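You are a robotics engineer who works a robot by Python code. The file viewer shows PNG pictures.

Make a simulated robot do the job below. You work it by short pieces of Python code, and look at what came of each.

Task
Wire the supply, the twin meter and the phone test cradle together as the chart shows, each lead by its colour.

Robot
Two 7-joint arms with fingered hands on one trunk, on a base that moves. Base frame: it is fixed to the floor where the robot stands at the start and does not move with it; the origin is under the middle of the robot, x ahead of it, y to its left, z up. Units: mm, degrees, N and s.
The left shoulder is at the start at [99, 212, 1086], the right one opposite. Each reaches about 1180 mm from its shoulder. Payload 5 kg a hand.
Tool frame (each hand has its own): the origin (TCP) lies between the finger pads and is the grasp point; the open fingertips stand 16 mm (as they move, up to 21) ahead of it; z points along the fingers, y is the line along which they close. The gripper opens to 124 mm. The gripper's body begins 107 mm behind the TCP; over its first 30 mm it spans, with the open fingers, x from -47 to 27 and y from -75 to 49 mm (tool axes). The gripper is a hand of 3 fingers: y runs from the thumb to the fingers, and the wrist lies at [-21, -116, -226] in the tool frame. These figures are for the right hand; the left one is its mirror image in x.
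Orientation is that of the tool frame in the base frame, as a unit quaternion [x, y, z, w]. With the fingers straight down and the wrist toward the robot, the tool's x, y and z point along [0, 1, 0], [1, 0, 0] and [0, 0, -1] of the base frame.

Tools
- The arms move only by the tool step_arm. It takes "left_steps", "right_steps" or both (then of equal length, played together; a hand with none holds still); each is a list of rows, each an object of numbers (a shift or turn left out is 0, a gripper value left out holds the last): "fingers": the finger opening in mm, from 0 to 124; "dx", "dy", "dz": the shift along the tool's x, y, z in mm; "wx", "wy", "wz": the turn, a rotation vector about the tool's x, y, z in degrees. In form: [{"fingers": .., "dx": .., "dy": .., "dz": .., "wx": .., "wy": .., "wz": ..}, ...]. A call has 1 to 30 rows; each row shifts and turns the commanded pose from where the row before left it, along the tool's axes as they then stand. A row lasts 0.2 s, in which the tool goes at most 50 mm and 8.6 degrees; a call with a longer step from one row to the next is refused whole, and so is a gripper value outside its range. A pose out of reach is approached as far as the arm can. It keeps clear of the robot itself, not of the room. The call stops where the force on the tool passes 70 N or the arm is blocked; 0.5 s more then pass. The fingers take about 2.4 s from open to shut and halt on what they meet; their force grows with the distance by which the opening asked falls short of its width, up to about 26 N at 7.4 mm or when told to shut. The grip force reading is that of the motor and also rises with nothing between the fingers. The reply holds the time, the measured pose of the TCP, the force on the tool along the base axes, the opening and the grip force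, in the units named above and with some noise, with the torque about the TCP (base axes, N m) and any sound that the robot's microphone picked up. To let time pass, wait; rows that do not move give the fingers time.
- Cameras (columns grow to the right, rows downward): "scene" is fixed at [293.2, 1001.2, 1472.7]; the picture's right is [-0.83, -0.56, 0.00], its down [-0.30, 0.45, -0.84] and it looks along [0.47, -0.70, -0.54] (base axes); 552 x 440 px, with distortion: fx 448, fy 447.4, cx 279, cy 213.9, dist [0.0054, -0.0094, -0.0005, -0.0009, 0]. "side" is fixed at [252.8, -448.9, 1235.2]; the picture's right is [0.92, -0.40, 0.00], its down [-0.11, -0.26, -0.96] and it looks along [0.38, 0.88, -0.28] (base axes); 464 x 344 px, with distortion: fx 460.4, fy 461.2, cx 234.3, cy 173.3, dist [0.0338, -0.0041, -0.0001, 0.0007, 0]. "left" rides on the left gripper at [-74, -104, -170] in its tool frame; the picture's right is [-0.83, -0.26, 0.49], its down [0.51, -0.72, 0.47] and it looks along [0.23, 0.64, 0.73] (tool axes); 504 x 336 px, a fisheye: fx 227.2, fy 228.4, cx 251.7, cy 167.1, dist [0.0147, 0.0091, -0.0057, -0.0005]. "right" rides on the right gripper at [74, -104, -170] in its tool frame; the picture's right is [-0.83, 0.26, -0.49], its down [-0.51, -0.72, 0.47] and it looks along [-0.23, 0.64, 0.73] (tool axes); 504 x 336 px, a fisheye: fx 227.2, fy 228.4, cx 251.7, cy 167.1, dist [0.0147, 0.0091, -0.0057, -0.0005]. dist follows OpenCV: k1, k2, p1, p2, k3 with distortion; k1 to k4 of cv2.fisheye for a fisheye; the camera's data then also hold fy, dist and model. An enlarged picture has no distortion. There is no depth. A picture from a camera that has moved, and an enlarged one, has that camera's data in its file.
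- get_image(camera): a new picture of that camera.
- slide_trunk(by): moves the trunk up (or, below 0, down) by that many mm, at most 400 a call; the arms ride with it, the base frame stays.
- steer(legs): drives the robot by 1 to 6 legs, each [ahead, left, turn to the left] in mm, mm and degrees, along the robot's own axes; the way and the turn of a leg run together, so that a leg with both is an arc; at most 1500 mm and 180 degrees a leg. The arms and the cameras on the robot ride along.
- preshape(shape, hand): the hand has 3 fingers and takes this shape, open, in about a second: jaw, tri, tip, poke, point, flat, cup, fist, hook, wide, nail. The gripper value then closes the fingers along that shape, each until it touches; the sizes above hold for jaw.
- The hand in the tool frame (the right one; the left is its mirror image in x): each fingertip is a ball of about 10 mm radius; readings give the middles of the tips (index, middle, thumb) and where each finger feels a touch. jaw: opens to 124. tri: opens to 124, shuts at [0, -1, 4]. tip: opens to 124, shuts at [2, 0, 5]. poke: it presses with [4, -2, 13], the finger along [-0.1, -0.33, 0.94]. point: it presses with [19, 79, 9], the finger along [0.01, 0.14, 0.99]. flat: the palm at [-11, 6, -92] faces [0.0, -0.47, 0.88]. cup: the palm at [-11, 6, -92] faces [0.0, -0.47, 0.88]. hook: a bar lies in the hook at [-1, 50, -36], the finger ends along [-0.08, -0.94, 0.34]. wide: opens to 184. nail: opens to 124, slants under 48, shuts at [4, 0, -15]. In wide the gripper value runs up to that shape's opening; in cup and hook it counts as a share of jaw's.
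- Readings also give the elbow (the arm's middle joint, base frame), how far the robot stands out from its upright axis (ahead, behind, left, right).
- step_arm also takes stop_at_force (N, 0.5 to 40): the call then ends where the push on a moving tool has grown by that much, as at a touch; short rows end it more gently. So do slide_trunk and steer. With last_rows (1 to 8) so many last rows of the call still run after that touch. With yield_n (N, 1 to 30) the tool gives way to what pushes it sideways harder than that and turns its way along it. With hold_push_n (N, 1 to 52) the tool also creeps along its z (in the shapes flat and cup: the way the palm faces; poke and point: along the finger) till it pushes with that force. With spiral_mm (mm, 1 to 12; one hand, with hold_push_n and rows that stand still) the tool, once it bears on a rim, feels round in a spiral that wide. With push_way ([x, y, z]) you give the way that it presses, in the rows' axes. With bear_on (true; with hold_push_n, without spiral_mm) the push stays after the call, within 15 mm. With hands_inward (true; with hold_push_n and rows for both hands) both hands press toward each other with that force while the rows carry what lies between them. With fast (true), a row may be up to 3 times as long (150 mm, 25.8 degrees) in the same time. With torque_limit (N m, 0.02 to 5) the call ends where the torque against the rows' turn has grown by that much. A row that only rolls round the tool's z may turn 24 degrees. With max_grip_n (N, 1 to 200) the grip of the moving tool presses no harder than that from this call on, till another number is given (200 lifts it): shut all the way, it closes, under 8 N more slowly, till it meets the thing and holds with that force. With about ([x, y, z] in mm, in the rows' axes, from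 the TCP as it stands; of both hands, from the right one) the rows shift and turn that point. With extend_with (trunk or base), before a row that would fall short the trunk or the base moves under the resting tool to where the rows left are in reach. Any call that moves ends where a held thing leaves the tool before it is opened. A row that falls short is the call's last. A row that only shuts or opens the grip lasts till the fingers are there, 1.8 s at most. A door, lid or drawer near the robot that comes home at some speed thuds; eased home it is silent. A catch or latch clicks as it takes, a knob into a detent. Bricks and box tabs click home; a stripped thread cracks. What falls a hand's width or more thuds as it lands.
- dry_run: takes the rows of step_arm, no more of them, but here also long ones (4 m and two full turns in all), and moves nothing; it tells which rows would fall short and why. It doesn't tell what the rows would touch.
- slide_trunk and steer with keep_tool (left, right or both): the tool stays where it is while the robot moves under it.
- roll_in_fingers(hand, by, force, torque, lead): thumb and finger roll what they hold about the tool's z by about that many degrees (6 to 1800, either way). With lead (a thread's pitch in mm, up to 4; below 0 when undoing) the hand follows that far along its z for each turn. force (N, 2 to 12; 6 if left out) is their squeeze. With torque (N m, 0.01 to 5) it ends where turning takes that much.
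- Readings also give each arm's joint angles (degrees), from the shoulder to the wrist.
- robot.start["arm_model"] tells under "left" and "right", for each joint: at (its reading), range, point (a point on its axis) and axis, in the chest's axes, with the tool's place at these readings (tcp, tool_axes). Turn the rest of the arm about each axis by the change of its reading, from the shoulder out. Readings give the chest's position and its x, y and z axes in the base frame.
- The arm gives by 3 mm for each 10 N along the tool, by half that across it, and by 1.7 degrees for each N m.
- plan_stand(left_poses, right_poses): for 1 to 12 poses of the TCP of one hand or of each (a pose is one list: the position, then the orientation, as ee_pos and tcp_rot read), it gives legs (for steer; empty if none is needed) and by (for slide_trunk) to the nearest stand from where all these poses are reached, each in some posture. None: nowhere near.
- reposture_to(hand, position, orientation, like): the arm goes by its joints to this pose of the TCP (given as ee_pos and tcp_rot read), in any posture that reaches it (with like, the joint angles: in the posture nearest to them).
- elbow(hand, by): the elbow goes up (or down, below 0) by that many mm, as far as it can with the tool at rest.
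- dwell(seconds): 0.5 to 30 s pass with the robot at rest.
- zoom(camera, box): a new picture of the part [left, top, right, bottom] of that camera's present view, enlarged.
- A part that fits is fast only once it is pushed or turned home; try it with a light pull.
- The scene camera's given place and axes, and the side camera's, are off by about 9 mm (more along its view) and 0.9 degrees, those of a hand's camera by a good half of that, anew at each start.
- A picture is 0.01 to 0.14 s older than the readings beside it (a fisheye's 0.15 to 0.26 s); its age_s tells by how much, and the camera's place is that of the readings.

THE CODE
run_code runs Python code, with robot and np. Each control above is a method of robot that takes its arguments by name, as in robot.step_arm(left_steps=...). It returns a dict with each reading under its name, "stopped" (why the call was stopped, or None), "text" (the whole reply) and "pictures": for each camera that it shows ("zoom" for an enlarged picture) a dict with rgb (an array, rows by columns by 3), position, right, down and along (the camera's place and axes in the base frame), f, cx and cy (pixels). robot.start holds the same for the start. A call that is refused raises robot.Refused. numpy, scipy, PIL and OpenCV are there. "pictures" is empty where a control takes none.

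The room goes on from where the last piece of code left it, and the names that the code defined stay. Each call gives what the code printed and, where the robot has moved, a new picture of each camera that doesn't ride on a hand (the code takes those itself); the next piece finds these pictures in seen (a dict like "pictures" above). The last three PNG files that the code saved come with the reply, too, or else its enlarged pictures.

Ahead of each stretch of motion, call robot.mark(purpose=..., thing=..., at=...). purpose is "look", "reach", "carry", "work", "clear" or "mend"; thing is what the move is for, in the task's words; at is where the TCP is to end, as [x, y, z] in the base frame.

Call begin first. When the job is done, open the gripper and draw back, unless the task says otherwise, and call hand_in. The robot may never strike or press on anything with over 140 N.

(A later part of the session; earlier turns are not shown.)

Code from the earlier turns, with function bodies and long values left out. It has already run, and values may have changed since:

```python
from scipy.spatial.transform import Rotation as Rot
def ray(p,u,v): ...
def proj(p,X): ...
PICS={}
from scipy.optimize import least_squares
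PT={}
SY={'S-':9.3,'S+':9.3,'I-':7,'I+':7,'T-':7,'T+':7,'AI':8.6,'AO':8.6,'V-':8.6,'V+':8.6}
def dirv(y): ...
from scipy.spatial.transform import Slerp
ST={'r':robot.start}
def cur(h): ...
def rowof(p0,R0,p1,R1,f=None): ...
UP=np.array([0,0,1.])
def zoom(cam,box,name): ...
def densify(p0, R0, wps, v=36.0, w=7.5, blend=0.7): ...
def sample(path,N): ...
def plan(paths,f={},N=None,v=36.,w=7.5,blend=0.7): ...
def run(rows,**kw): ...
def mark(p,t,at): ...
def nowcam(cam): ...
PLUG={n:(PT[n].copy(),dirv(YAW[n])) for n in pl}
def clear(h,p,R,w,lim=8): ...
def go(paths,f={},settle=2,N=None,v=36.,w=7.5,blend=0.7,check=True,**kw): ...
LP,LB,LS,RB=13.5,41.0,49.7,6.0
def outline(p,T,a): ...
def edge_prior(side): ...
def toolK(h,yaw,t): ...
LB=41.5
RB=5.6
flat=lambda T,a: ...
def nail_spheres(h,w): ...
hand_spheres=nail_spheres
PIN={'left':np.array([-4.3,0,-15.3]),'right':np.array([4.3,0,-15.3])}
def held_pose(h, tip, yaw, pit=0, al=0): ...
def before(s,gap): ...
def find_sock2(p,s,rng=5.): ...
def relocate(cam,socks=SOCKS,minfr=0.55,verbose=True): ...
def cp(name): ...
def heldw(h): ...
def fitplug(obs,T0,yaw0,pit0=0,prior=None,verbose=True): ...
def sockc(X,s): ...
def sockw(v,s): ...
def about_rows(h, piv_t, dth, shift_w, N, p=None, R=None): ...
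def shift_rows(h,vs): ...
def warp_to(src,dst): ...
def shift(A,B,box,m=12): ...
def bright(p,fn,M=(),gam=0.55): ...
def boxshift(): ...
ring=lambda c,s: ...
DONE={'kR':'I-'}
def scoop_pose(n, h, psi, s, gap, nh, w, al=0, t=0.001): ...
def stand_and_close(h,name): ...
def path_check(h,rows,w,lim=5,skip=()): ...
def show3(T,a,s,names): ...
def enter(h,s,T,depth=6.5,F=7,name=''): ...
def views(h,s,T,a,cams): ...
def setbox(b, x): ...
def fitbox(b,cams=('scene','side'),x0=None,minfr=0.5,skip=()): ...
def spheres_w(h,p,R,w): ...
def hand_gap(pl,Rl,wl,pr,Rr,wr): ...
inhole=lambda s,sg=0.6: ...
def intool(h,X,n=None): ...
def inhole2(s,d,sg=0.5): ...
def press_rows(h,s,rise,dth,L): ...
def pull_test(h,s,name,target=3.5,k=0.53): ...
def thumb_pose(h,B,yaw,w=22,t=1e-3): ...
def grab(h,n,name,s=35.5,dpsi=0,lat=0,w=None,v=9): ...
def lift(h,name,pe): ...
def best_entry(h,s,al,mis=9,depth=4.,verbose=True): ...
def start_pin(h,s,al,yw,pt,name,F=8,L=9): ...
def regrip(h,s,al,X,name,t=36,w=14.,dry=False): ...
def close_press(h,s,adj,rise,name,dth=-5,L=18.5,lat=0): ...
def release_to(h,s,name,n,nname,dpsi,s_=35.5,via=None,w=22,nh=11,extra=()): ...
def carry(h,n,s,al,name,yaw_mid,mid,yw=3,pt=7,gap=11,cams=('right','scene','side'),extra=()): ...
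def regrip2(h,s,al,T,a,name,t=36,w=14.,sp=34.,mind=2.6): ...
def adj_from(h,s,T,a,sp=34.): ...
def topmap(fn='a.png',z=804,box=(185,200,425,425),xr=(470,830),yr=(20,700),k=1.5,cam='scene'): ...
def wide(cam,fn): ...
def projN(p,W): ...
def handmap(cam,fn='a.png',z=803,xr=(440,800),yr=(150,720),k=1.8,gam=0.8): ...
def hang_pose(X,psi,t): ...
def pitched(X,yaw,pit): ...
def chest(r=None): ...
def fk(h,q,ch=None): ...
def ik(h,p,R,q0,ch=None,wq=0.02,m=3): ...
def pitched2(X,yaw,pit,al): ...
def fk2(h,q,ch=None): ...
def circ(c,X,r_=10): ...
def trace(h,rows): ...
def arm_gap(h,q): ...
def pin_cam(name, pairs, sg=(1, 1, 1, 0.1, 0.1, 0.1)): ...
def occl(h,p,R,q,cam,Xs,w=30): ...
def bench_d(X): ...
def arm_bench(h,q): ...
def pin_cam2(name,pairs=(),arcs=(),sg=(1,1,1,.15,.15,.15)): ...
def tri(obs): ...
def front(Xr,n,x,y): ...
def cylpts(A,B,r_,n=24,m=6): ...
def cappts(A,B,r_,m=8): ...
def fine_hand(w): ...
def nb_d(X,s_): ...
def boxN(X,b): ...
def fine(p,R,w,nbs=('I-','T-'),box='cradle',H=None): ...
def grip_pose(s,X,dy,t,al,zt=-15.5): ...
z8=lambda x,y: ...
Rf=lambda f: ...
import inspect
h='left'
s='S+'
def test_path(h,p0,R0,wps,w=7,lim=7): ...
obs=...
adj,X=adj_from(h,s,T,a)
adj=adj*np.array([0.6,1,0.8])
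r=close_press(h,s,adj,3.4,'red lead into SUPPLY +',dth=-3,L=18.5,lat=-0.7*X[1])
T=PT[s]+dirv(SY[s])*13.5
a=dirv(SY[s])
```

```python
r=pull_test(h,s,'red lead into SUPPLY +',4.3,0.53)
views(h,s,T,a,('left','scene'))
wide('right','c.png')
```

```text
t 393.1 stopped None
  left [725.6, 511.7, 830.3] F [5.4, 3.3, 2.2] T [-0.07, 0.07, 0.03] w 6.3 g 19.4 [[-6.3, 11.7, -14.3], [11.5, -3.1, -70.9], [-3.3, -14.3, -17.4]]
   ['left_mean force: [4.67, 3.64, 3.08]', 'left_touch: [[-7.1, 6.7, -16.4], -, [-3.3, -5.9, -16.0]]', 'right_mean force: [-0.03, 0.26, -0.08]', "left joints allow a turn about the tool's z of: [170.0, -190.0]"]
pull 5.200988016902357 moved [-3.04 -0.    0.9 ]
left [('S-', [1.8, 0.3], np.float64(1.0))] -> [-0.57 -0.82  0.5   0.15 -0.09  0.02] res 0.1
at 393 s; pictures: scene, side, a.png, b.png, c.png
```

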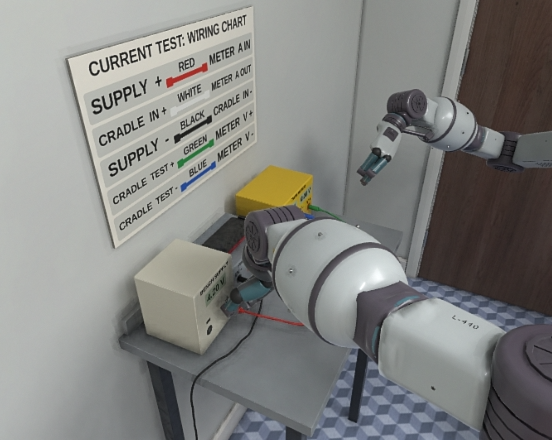

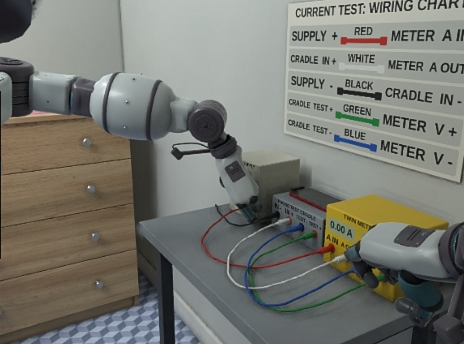

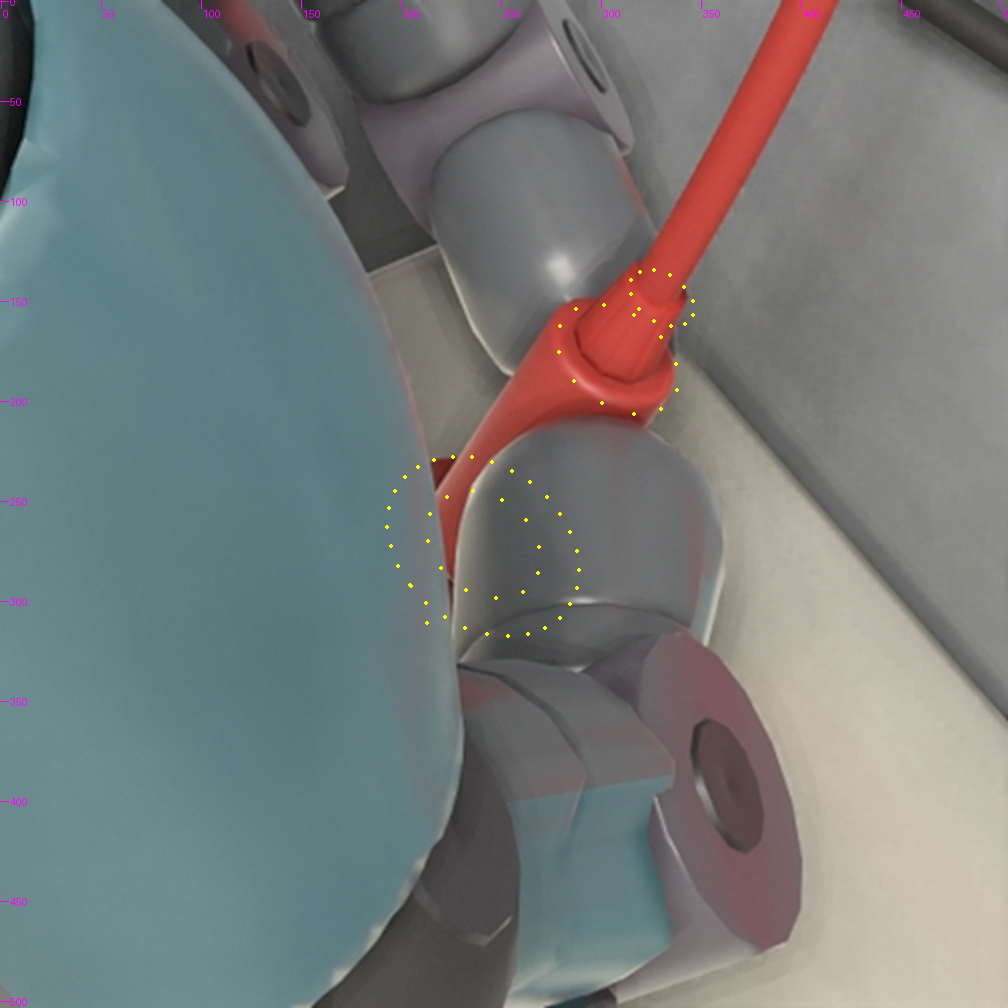

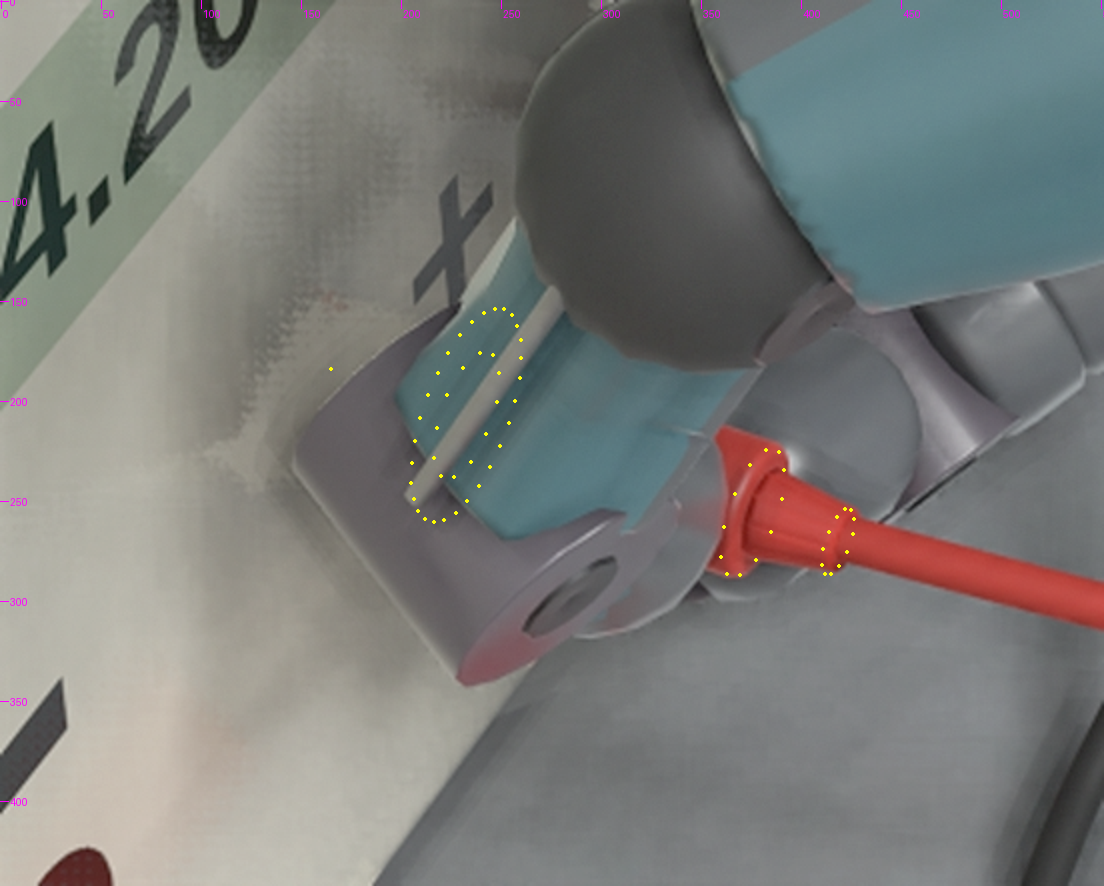

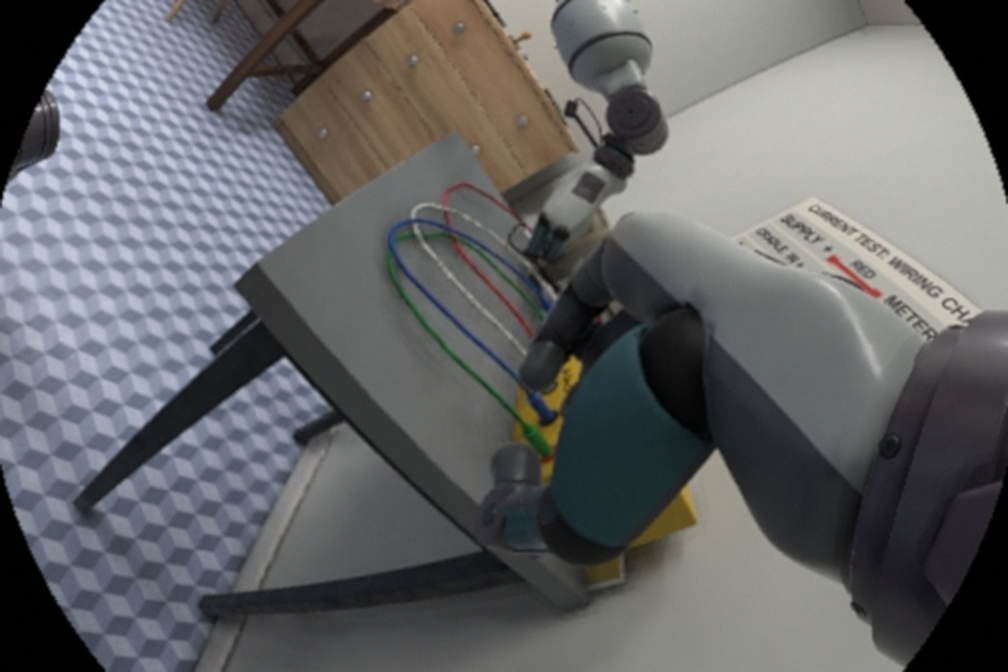

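```python
DONE['rL']=s; PLUG['rL']=(PT[s]+dirv(SY[s])*13.5,dirv(SY[s]))
print(ST['r']['left_joints'] if 'left_joints' in ST['r'] else [k for k in ST['r'] if 'left' in k])
print([ (j['range']) for j in robot.start['arm_model']['left']['joints']] if 'joints' in robot.start['arm_model']['left'] else robot.start['arm_model']['left'])
q=zoom('scene',[140,340,260,440],'s_k');bright(q,'a.png')
c=cp('s_k')
for z in(700,660,640,620,600): print(z,proj(nowcam('scene'),np.array([712,688,z])))
```

```text
['left_ee_pos', 'left_tcp_rot', 'left_force', 'left_mean force', 'left_wrist_torque', 'left_gripper_width', 'left_finger_force', 'left_shape', 'left_fingertips', 'left_touch', 'left_joint angles', 'left_elbow', "left joints allow a turn about the tool's z of", 'trunk travel left (down, up)']
{'at': [31.67, 78.84, 56.81, 120.52, 90.19, -106.92, 22.02], 'range': [[-66.0, 170.0], [-23.0, 147.0], [-147.0, 147.0], [2.0, 144.0], [-164.0, 164.0], [-115.0, 115.0], [-172.0, 172.0]], 'point': [[20.0, 127.9, 0.0], [20.0, 211.7, 0.0], [34.6, 352.5, -23.6], [69.8, 686.9, -43.4], [70.6, 669.5, 101.4], [64.1, 561.8, 381.6], [116.7, 561.8, 365.7]], 'axis': [[0.0, -1.0, 0.0], [0.8511, 0.0, 0.525], [-0.1016, -0.9811, 0.1647], [0.9942, -0.1059, -0.0177], [0.0216, 0.3587, -0.9332], [-0.1085, -0.9271, -0.3588], [-0.9571, -0.0001, 0.2896]], 'slides': [False, False, False, False, False, False, False], 'tcp': [290.6, 540.5, 267.9], 'tool_axes': [[-0.0001, 1.0, 0.0], [0.8073, 0.0001, 0.5901], [0.5901, 0.0, -0.8073]]}
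700 [179.21 422.62]
660 [181.72 434.82]
640 [182.93 440.68]
620 [184.11 446.4 ]
600 [185.26 451.97]
at 393 s; pictures: a.png
```

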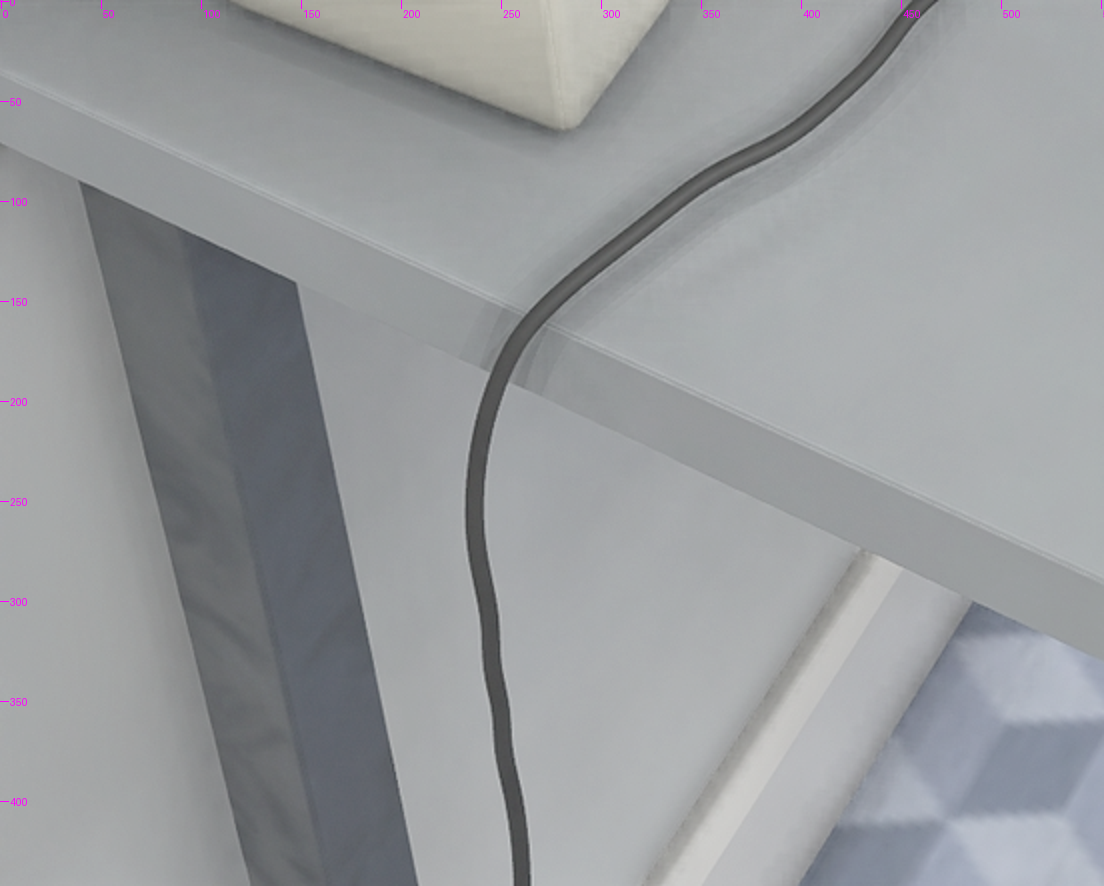

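```python
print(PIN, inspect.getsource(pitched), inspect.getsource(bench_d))
c=cp('s_k')
def at_z(x,y,z):
    o,d=ray(c,x/2-.5,y/2-.5);return o+d*(z-o[2])/d[2]
for x,y,z in((930,0,802),(800,125,802),(700,190,803),(535,325,803)): print(at_z(x,y,z))
for z in(660,640,620,600): print(at_z(521,884,z))
q0=np.array(ST['r']['left_joint angles']);print(q0, ST['r']['trunk travel left (down, up)'])
X=np.array([700,675,590.])
for psi in(-100,-90,-80,-70,-60,-50,-40,-30):
  o=[]
  for t in(25,36,45,55):
    p,R=hang_pose(X,psi,t);q,e=ik(h,p,R,q0)
    o.append((t,round(e,1),q.round(0).astype(int).tolist(),arm_bench(h,q)))
  print(psi,*o,sep='\n    ')
```

```text
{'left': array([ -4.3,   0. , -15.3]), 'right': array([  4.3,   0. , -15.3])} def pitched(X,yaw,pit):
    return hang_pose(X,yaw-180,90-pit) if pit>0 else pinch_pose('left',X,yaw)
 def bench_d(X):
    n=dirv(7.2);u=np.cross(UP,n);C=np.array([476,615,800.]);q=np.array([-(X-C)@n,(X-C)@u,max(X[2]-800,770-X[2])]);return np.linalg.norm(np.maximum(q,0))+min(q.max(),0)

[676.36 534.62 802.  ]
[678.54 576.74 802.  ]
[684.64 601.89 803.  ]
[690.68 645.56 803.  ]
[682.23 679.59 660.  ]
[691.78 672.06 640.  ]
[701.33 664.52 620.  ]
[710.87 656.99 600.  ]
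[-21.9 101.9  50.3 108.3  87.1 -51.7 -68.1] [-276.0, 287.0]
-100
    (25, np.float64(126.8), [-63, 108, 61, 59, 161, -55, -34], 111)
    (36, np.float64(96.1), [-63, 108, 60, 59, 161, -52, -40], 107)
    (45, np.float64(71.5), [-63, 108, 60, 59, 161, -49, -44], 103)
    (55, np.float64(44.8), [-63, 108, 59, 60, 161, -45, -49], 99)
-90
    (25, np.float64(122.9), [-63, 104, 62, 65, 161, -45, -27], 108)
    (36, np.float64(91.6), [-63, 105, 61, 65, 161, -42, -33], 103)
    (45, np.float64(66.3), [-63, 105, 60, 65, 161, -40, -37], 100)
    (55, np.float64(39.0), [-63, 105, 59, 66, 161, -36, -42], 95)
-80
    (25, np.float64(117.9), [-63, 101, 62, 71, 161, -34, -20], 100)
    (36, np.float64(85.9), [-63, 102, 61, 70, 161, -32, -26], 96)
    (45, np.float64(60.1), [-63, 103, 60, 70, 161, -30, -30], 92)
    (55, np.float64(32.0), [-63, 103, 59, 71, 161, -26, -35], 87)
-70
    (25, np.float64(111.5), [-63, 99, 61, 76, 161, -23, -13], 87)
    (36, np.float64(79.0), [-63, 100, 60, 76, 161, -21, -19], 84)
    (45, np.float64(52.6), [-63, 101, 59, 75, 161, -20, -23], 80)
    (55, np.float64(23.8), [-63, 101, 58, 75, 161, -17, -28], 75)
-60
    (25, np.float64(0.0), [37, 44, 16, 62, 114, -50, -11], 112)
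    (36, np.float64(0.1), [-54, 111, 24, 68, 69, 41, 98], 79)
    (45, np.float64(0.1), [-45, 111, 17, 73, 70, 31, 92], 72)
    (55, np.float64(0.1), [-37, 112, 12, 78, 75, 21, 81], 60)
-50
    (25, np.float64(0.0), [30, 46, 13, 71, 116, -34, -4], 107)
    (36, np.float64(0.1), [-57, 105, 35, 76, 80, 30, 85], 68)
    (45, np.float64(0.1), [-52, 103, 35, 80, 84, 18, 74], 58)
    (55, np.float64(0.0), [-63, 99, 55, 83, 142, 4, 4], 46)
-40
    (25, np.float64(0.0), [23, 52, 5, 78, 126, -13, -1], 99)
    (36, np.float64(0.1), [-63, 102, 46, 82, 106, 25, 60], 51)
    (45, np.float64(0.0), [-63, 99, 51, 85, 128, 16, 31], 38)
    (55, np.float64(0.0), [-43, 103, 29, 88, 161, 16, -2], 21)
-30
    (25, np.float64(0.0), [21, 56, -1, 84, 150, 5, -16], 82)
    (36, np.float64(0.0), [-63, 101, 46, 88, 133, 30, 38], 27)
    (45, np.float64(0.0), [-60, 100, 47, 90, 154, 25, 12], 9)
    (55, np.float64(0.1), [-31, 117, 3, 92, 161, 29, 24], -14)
at 393 s; pictures: none, as the robot has not moved
```

```python
p0,R0=cur(h)
def long_rows(p,R,wps):
    rows=[]
    for w_ in wps: rows.append(rowof(p,R,w_[0],w_[1]));p,R=w_[0],w_[1]
    return rows
X=np.array([700,675,590.])
for psi,t in((-70,45),(-60,36),(-60,45),(-60,55),(-50,36),(-50,45),(-40,36)):
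    pg,Rg=hang_pose(X,psi,t)
    key=Rot.from_matrix([R0,Rg]);sl=Slerp([0,1],key);Rs=lambda f:sl(f).as_matrix()
    wps=[(p0-R0[:,2]*40,R0),(np.array([650,560,900.]),Rs(0.12)),(np.array([635,700,880.]),Rs(0.45)),(np.array([645,765,770.]),Rs(0.8)),(pg-Rg[:,2]*90,Rg),(pg,Rg)]
    t_=robot.dry_run(left_steps=long_rows(p0,R0,wps))['text']
    print(psi,t,round(np.degrees((key[0].inv()*key[1]).magnitude())),t_[:700],'\n')
```

```text
-70 45 137 every row is in reach
left fingertips at the last pose, as now bent (base frame): [[709.0, 678.0, 592.0], [677.0, 723.0, 618.0], [683.0, 673.0, 590.0]] 

-60 36 149 every row is in reach
left fingertips at the last pose, as now bent (base frame): [[708.0, 680.0, 592.0], [667.0, 722.0, 610.0], [684.0, 671.0, 590.0]] 

-60 45 144 every row is in reach
left fingertips at the last pose, as now bent (base frame): [[709.0, 680.0, 592.0], [669.0, 718.0, 618.0], [684.0, 671.0, 590.0]] 

-60 55 139 every row is in reach
left fingertips at the last pose, as now bent (base frame): [[709.0, 680.0, 591.0], [672.0, 714.0, 626.0], [684.0, 671.0, 590.0]] 

-50 36 156 every row is in reach
left fingertips at the last pose, as now bent (base frame): [[708.0, 682.0, 592.0], [660.0, 716.0, 610.0], [685.0, 669.0, 590.0]] 

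-50 45 152 every row is in reach
left fingertips at the last pose, as now bent (base frame): [[708.0, 682.0, 592.0], [662.0, 713.0, 618.0], [685.0, 668.0, 590.0]] 

-40 36 163 every row is in reach
left fingertips at the last pose, as now bent (base frame): [[706.0, 684.0, 592.0], [653.0, 709.0, 610.0], [686.0, 667.0, 590.0]]
at 393 s; pictures: scene, side
```

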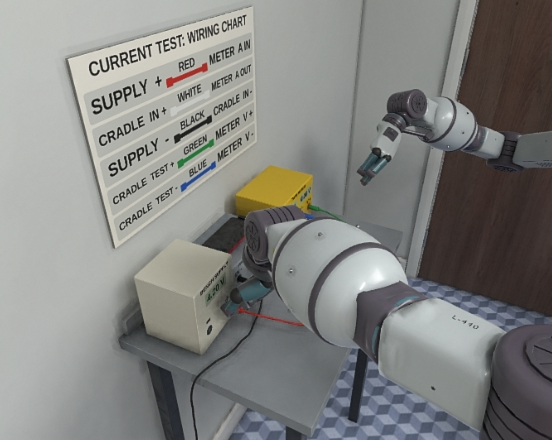

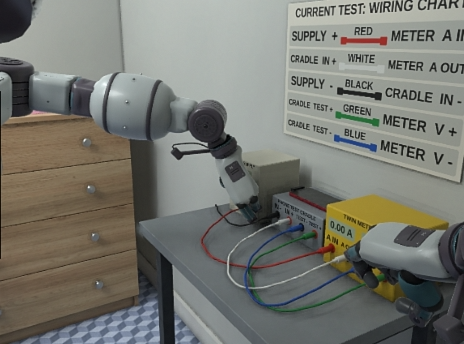

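```python
p0,R0=cur(h);psi,t=-66,37
pg,Rg=hang_pose(X,psi,t)
sl=Slerp([0,1],Rot.from_matrix([R0,Rg]));Rs=lambda f:sl(f).as_matrix()
p1=p0+dirv(SY['S+'])*0.5
wps=[(p1-R0[:,2]*42,R0,16),(np.array([655,545,900.]),Rs(0.10),34),(np.array([628,690,885.]),Rs(0.42),44),(np.array([640,768,775.]),Rs(0.78),44),(pg-Rg[:,2]*90,Rg,36)]
def sim_path(h,p0,R0,wps,w,q0):
    D=densify(p0,R0,wps);N=int(np.ceil(D[0][-1]));P,R=sample(D,N);q=np.array(q0)
    for i in range(N+1):
        q,e=ik(h,P[i],R[i],q)
        hb=min(bench_d(P[i]+R[i]@c)-r_ for n,(c,r_) in hand_spheres(h,w).items())
        camb=bench_d(P[i]+R[i]@np.array([-74,-104,-170.]))
        print(i,P[i].round(0),q.round(0),round(e,1),'arm',arm_bench(h,q),arm_gap(h,q)[0],'hand-bench',round(hb),round(camb),clear(h,P[i],R[i],w,14)[:1] if P[i][1]<640 else '')
sim_path(h,p1,R0,wps,22,q0)
```

```text
0 [726. 512. 830.] [-22. 102.  50. 108.  87. -52. -68.] 0.0 arm 223 82.4 hand-bench 16 169 [(3.1, 'tb', 'rL')]
1 [723. 509. 835.] [-21. 102.  51. 109.  87. -52. -68.] 0.0 arm 226 88.0 hand-bench 20 174 [(4.1, 'tb', 'rL')]
2 [716. 502. 846.] [-20. 101.  51. 110.  87. -54. -67.] 0.0 arm 234 101.1 hand-bench 31 185 [(9.0, 'tnail', 'rL')]
3 [708. 497. 858.] [-19. 100.  52. 112.  87. -56. -66.] 0.0 arm 243 116.1 hand-bench 43 197 []
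4 [693. 506. 872.] [-17.  98.  53. 112.  89. -58. -65.] 0.0 arm 252 134.2 hand-bench 59 212 []
5 [672. 527. 887.] [-15.  94.  54. 112.  92. -62. -65.] 0.0 arm 259 154.3 hand-bench 77 229 []
6 [656. 549. 897.] [-14.  91.  56. 110.  95. -64. -64.] 0.0 arm 263 167.2 hand-bench 91 240 []
7 [650. 572. 897.] [-14.  89.  56. 107.  99. -65. -63.] 0.0 arm 263 167.1 hand-bench 94 242 []
8 [646. 596. 895.] [-13.  88.  56. 103. 102. -65. -62.] 0.0 arm 262 169.2 hand-bench 93 242 []
9 [641. 619. 892.] [-13.  87.  56. 100. 106. -65. -61.] 0.0 arm 263 176.7 hand-bench 92 242 []
10 [637. 642. 890.] [-13.  86.  56.  96. 110. -66. -59.] 0.0 arm 265 188.2 hand-bench 91 244 
11 [633. 666. 887.] [-13.  85.  56.  91. 113. -66. -58.] 0.0 arm 269 203.2 hand-bench 91 249 
12 [629. 687. 883.] [-13.  85.  55.  87. 117. -66. -56.] 0.0 arm 273 218.4 hand-bench 94 252 
13 [630. 701. 870.] [-14.  85.  53.  84. 121. -64. -54.] 0.0 arm 269 226.3 hand-bench 90 248 
14 [631. 712. 854.] [-15.  85.  51.  81. 126. -62. -53.] 0.0 arm 264 233.4 hand-bench 86 240 
15 [633. 723. 838.] [-16.  86.  49.  77. 131. -60. -51.] 0.0 arm 260 243.3 hand-bench 85 234 
16 [635. 734. 823.] [-17.  87.  46.  74. 137. -58. -50.] 0.0 arm 256 255.6 hand-bench 88 229 
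17 [637. 745. 807.] [-19.  88.  44.  71. 144. -56. -50.] 0.0 arm 254 269.7 hand-bench 96 226 
18 [638. 757. 791.] [-21.  89.  41.  68. 153. -54. -50.] 0.0 arm 251 285.1 hand-bench 107 224 
19 [641. 764. 772.] [-52.  91.  66.  65. 161. -52. -50.] 0.4 arm 245 295.5 hand-bench 118 219 
20 [648. 760. 742.] [-63.  91.  75.  67. 161. -47. -44.] 15.4 arm 227 283.7 hand-bench 117 200 
21 [656. 751. 709.] [-63.  92.  72.  69. 161. -41. -37.] 30.9 arm 204 266.7 hand-bench 118 178 
22 [664. 743. 675.] [-63.  93.  68.  71. 161. -35. -30.] 45.6 arm 180 249.4 hand-bench 125 161 
23 [672. 735. 644.] [-63.  94.  66.  73. 161. -30. -23.] 58.2 arm 158 233.5 hand-bench 123 151 
24 [675. 732. 632.] [-63.  94.  64.  73. 161. -27. -20.] 63.4 arm 148 226.7 hand-bench 120 148
at 393 s; pictures: none, as the robot has not moved
```

```python
for pp,RR in [(w_[0],w_[1]) for w_ in wps[2:]]+[(pg,Rg)]:
    o=[]
    for qi in([37,44,16,62,114,-50,-11],[10,65,35,70,130,-55,-30],[-54,111,24,68,69,41,98]):
        q,e=ik(h,pp,RR,np.array(qi,float));o.append((q.round(0).astype(int).tolist(),round(e),arm_bench(h,q),fk2(h,q)[2][3].round(0).tolist()))
    print(pp.round(0),*o,sep='\n   ')
rows=plan({h:wps});print(len(rows['left_steps']),robot.dry_run(**rows)['text'])
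```

```text
[628. 690. 885.]
   ([33, 74, 24, 87, 102, -80, -51], 0, 239, [124.0, 675.0, 967.0])
   ([9, 82, 37, 87, 113, -70, -55], 0, 266, [105.0, 689.0, 1036.0])
   ([-30, 86, 70, 87, -61, 65, 123], 0, 278, [100.0, 691.0, 1074.0])
[640. 768. 775.]
   ([36, 66, 19, 65, 111, -71, -29], 0, 205, [133.0, 654.0, 905.0])
   ([31, 73, 12, 65, 125, -64, -33], 0, 222, [121.0, 672.0, 955.0])
   ([-29, 91, 42, 65, -18, 53, 130], 0, 249, [138.0, 690.0, 1076.0])
[675. 732. 632.]
   ([36, 54, 15, 61, 111, -56, -11], 0, 140, [134.0, 606.0, 816.0])
   ([35, 59, 8, 61, 120, -52, -14], 0, 147, [128.0, 623.0, 842.0])
   ([-45, 110, 13, 61, 56, 50, 111], 0, 146, [273.0, 658.0, 1079.0])
[704. 666. 577.]
   ([38, 49, 10, 64, 107, -50, -10], 0, 94, [143.0, 579.0, 781.0])
   ([37, 53, 4, 64, 115, -47, -12], 0, 98, [139.0, 596.0, 803.0])
   ([-54, 114, 21, 64, 64, 46, 102], 0, 82, [304.0, 644.0, 1052.0])
24 every row is in reach
left fingertips at the last pose, as now bent (base frame): [[680.0, 745.0, 646.0], [643.0, 790.0, 665.0], [654.0, 738.0, 644.0]]
at 393 s; pictures: scene, side
```

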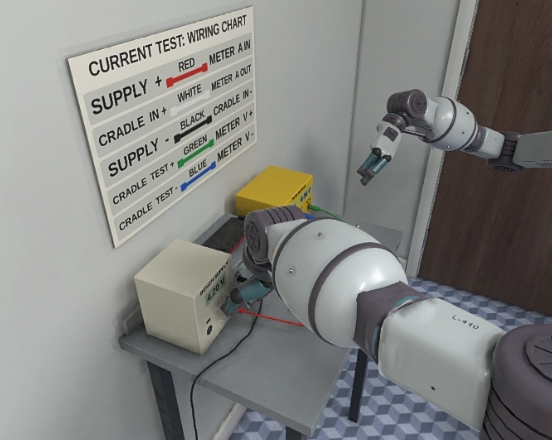

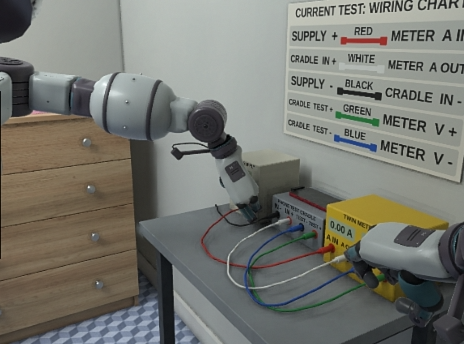

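```python
mark('clear','red lead',wps[0][0])
rows=[dict(shift_rows(h,[dirv(SY['S+'])*2.0])[0],fingers=15.0),{'dx':0.0}]
r=run({h+'_steps':rows})
p0,R0=cur(h)
wps[0]=(p0-R0[:,2]*42,R0,16)
mark('reach','black lead: free plug',wps[-1][0])
r=go({h:wps},f={h:{0:15,4:30}},settle=3)
print(r['left_joint angles'],r['left_elbow'])
wide('left','a.png')
```

```text
t 394.1 stopped None
  left [724.2, 513.1, 829.0] F [1.4, 0.2, 0.4] T [-0.01, 0.0, 0.0] w 14.4 g 0.2 [[-4.9, 18.8, -14.7], [12.7, -4.0, -58.5], [-3.5, -19.8, -17.1]]
   ["left joints allow a turn about the tool's z of: [170.0, -190.0]"]
t 401.3 stopped None
  left [673.3, 731.7, 632.8] F [-0.6, -0.6, 0.5] T [0.0, -0.01, -0.04] w 29.3 g 0.0 [[-3.6, 25.1, -14.3], [13.3, -3.9, -56.5], [-3.6, -24.3, -15.7]]
   ['left_mean force: [-0.11, 0.33, -0.04]', 'right_mean force: [0.29, -0.31, -0.21]', "left joints allow a turn about the tool's z of: [40.0, -130.0]"]
[35.9, 55.0, 14.1, 61.1, 112.3, -55.9, -11.7] [132.3, 607.1, 819.9]
at 401 s; pictures: scene, side, a.png
```

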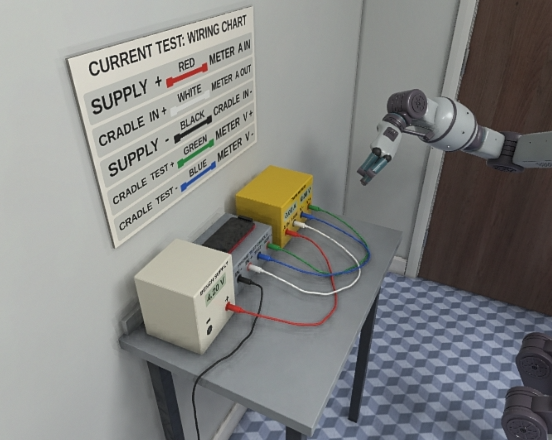

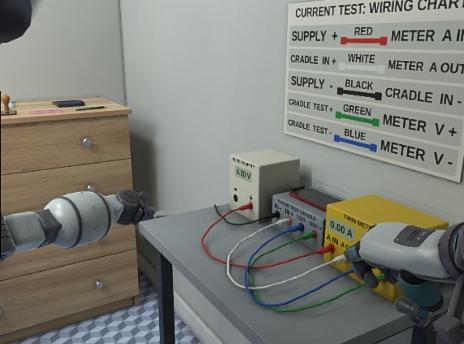

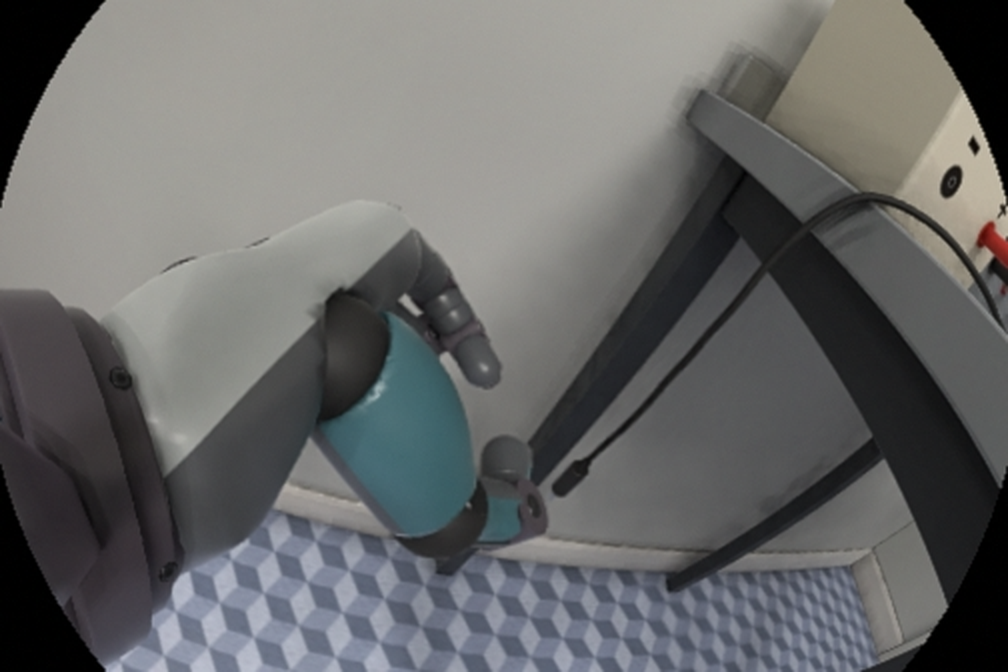

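```python
relocate('left',socks=['S-'])
q=zoom('left',[286-42,238-42,286+42,238+42],'l_k1');bright(q,'a.png',gam=0.5)
q=zoom('left',[360-84,170-84,360+84,170+84],'l_k2');bright(q,'c.png',gam=0.6)
q=zoom('scene',[140,340,260,440],'s_k');bright(q,'b.png')
```

```text
left [('S-', [-0.4, 0.1], np.float64(0.86))] -> [-0.07 -0.06  0.07  0.   -0.02 -0.01] res 0.0
at 401 s; pictures: a.png, c.png, b.png
```

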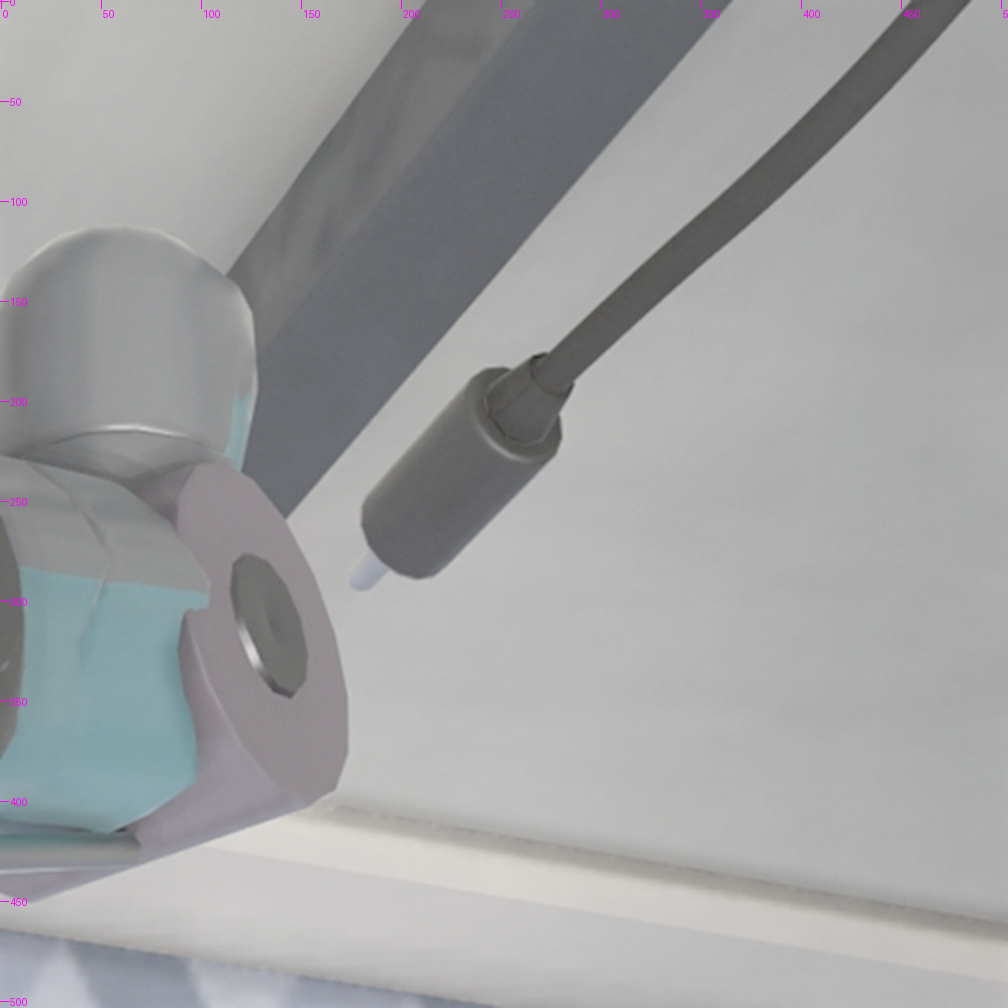

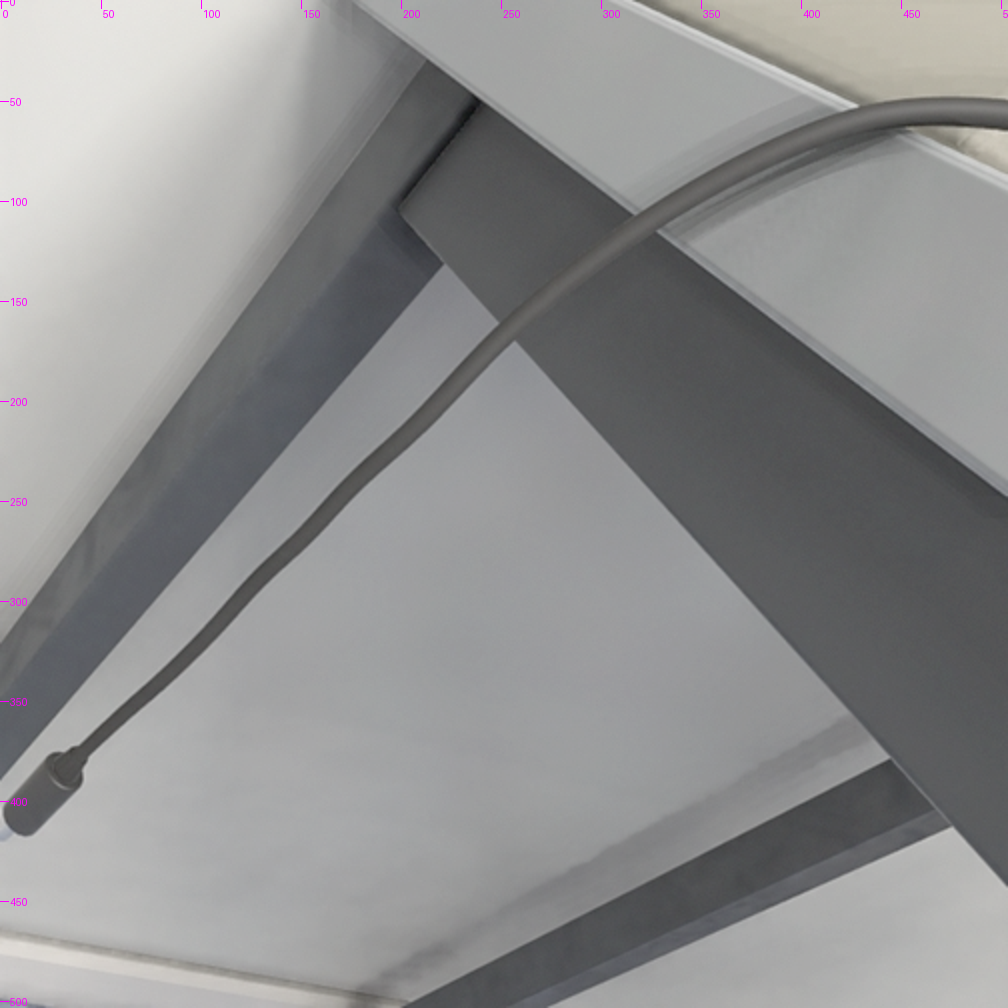

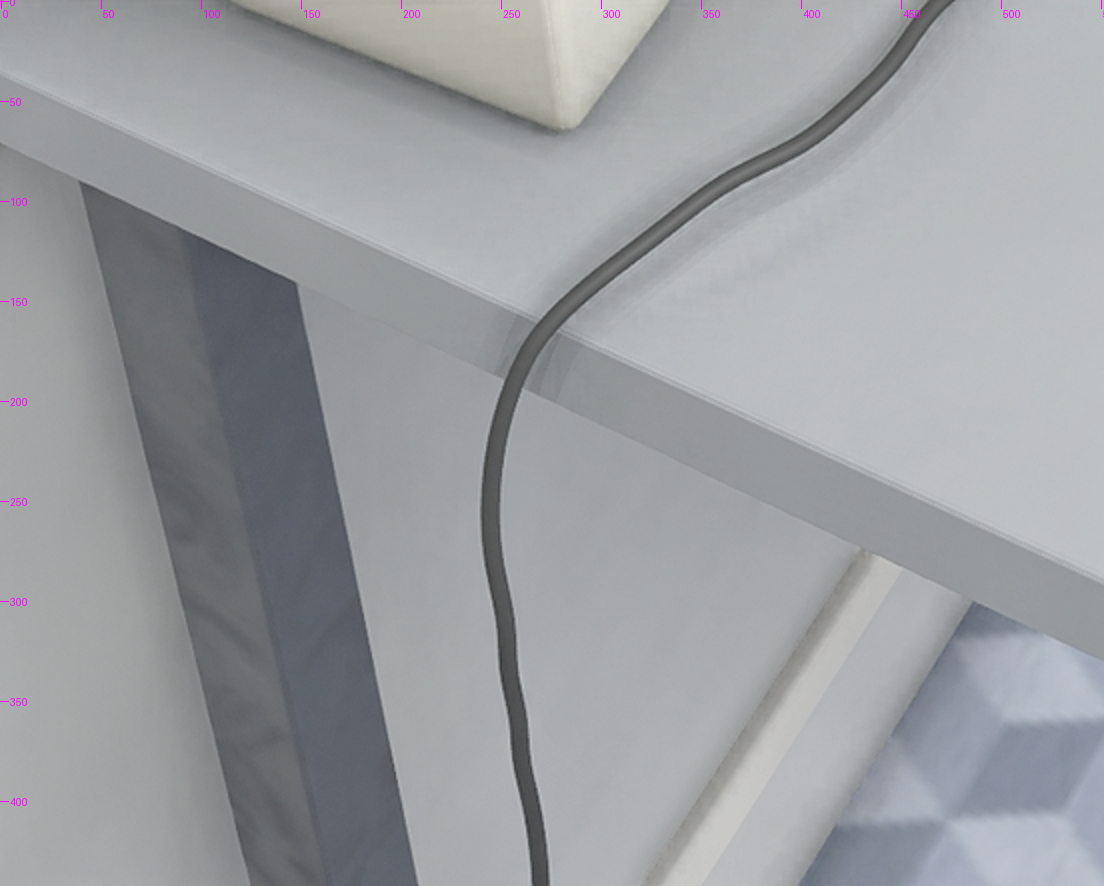

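```python
def fitany(obs,T0,a0,prior=None,sa=0.25):
    a0=np.array(a0,float);a0/=np.linalg.norm(a0);e1_=np.cross(a0,[1,0.3,0]);e1_/=np.linalg.norm(e1_);e2_=np.cross(a0,e1_)
    Rr=[(ray(cp(o[0]),o[2]/2-.5,o[3]/2-.5),o[1],o[4] if len(o)>4 else 0.3) for o in obs];th=np.linspace(0,2*np.pi,721)
    def ax(x): a=a0+(e1_*x[3]+e2_*x[4])/57.3;return a/np.linalg.norm(a)
    def f(x):
        T=x[:3];a=ax(x);r=[]
        for (o,d),k,sg in Rr:
            if k in('e','p'):
                n=np.cross(d,a);n/=np.linalg.norm(n);r.append([(abs((o-T)@n)-(RB if k=='e' else 2.0))/sg])
            elif k in('f','b'):
                C=T-a*(LP+0.4 if k=='f' else LB-0.4);u=np.cross(a,e1_);u/=np.linalg.norm(u);v=np.cross(a,u)
                P=C+(RB-0.1)*(np.cos(th)[:,None]*u+np.sin(th)[:,None]*v)-o;dist=np.linalg.norm(np.cross(P,d),axis=1).min()
                X=o+d*((C-o)@a)/(d@a);r.append([dist*np.sign(np.linalg.norm(X-C)-RB+0.1)/sg])
            else:
                X=T-a*k-o;e1=np.cross(d,UP);e1/=np.linalg.norm(e1);e2=np.cross(d,e1);r.append([X@e1/sg,X@e2/sg])
        r.append(x[3:]/57.3/sa);r.append((T-T0)/60)
        if prior is not None: r.append(prior(T,a))
        return np.concatenate(r)
    so=least_squares(f,[*T0,0,0],jac=lambda x:np.array([(f(x+0.1*e)-f(x-0.1*e))/0.2 for e in np.eye(5)]).T);x=so.x;sd=np.sqrt(np.diag(np.linalg.inv(so.jac.T@so.jac)))
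    i=0;out=[]
    for o in obs:
        n=1 if isinstance(o[1],str) else 2;out.append('%s/%s:%s'%(o[0],o[1],so.fun[i:i+n].round(1).tolist()));i+=n
    print('tip',x[:3],'axis',ax(x),'sd',sd,'\n  res',' '.join(out));return x[:3],ax(x)
def outline2(p,T,a):
    u=np.cross(a,[1,0.3,0.2]);u/=np.linalg.norm(u);v=np.cross(a,u);M=[proj(p,T)]
    for s_,r_ in ((LP,RB),(LB,RB),(LS,2.9)):
        M+=[proj(p,T-a*s_+r_*(np.cos(t)*u+np.sin(t)*v)) for t in np.linspace(0,2*np.pi,13)[:-1]]
    return M
# cord point seen by both cameras
o1,d1=ray(cp('s_k'),540/2-.5,880/2-.5)
for pts in([(120,725),(170,680),(220,622),(260,580),(310,530),(350,485),(420,420)],):
    for x,y in pts:
        o2,d2=ray(cp('l_k2'),x/2-.5,y/2-.5);n=np.cross(d1,d2);Xc,e=tri([('s_k',540,880),('l_k2',x,y)]);print((x,y),Xc.round(1),round((o2-o1)@n/np.linalg.norm(n),1))
ob1=[('l_k1',0.0,356,584,0.5),('l_k1',49.7,555,373,0.4),('l_k1',41.5,517,414,0.4),('l_k1','e',400,461,0.15),('l_k1','e',440,412,0.15),('l_k1','e',480,526,0.15),('l_k1','e',530,469,0.15),('l_k1','f',377,553)]
Tk,ak=fitany(ob1,np.array([695,672,540.]),[0,0,-1],sa=0.1)
bright(PICS['l_k1'],'a.png',outline2(cp('l_k1'),Tk,ak),0.5)
```

```text
(120, 725) [702.7 658.2 610.9] -0.2
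(170, 680) [680.7 674.1 655.8] 2.6
(220, 622) [664.  687.2 690.8] 3.0
(260, 580) [654.6 694.3 710.2] 3.7
(310, 530) [645.7 700.8 728.4] 4.6
(350, 485) [639.8 705.5 740.8] 4.8
(420, 420) [632.2 710.8 756. ] 6.0
tip [684.85 672.81 557.04] axis [-0.16  0.08 -0.98] sd [1.78 1.21 2.67 1.02 0.81] 
  res l_k1/0.0:[1.5, 13.2] l_k1/49.7:[-2.1, 0.8] l_k1/41.5:[-1.6, 2.2] l_k1/e:[-0.2] l_k1/e:[0.4] l_k1/e:[-0.8] l_k1/e:[-1.1] l_k1/f:[-10.3]
at 401 s; pictures: a.png
```

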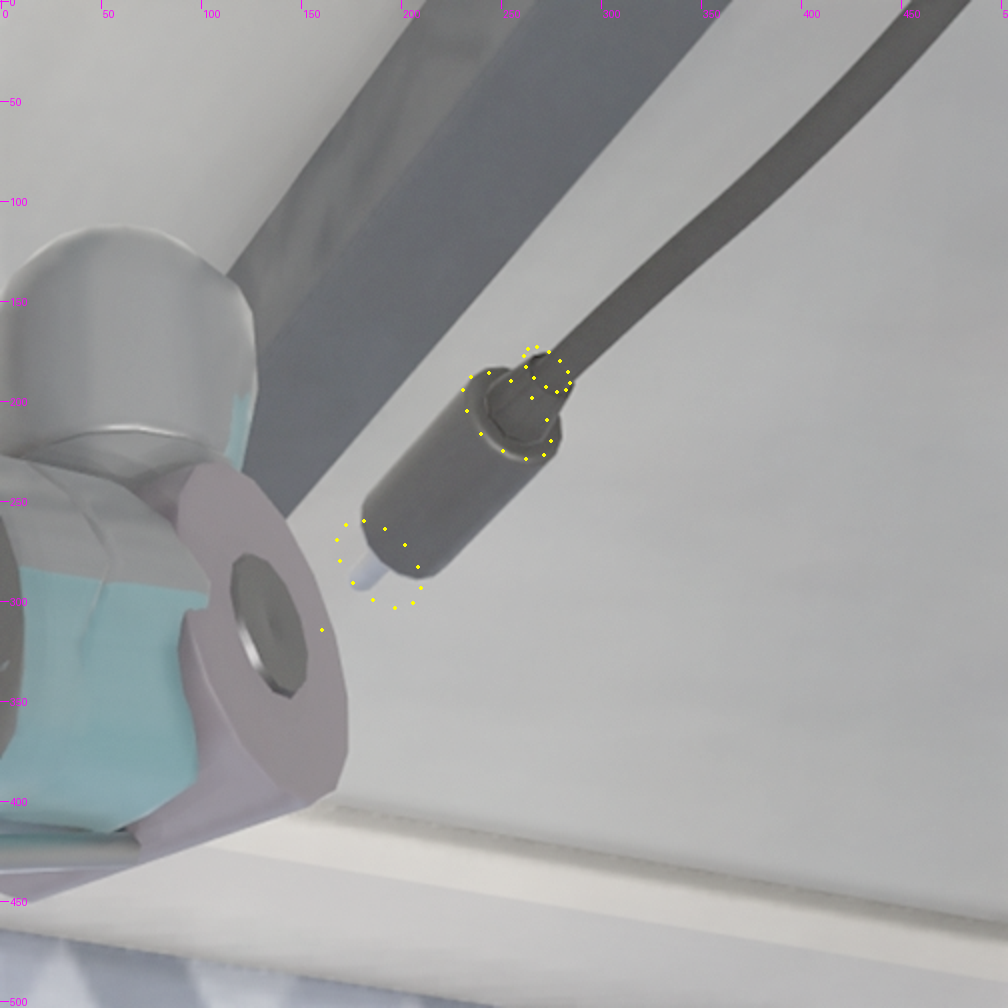

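```python
Tk,ak=fitany(ob1[:-1],Tk,[0,0,-1],sa=0.15)
Tk,ak=fitany(ob1,Tk,ak,sa=0.15)
bright(PICS['l_k1'],'a.png',outline2(cp('l_k1'),Tk,ak),0.5)
print(Tk-ak*34, Tk-ak*49.7, np.linalg.norm(Tk-ak*34-cp('l_k1')['position']))
p,R=cur(h);print(R.T@(Tk-ak*34-p),R.T@ak)
```

```text
tip [692.01 668.67 557.17] axis [ 0.   -0.01 -1.  ] sd [1.89 1.27 2.82 0.97 0.79] 
  res l_k1/0.0:[0.1, 0.1] l_k1/49.7:[-1.5, 0.4] l_k1/41.5:[-1.3, -0.5] l_k1/e:[-0.5] l_k1/e:[0.9] l_k1/e:[0.6] l_k1/e:[-1.2]
tip [691.99 668.69 557.18] axis [ 0.   -0.01 -1.  ] sd [1.83 1.23 2.81 0.94 0.76] 
  res l_k1/0.0:[0.1, 0.1] l_k1/49.7:[-1.5, 0.4] l_k1/41.5:[-1.3, -0.5] l_k1/e:[-0.5] l_k1/e:[0.9] l_k1/e:[0.6] l_k1/e:[-1.2] l_k1/f:[0.1]
[691.97 669.07 591.17] [691.96 669.25 606.87] 277.5741446503542
[-6.32 -8.22 76.79] [ 0.79 -0.01  0.62]
at 401 s; pictures: a.png
```

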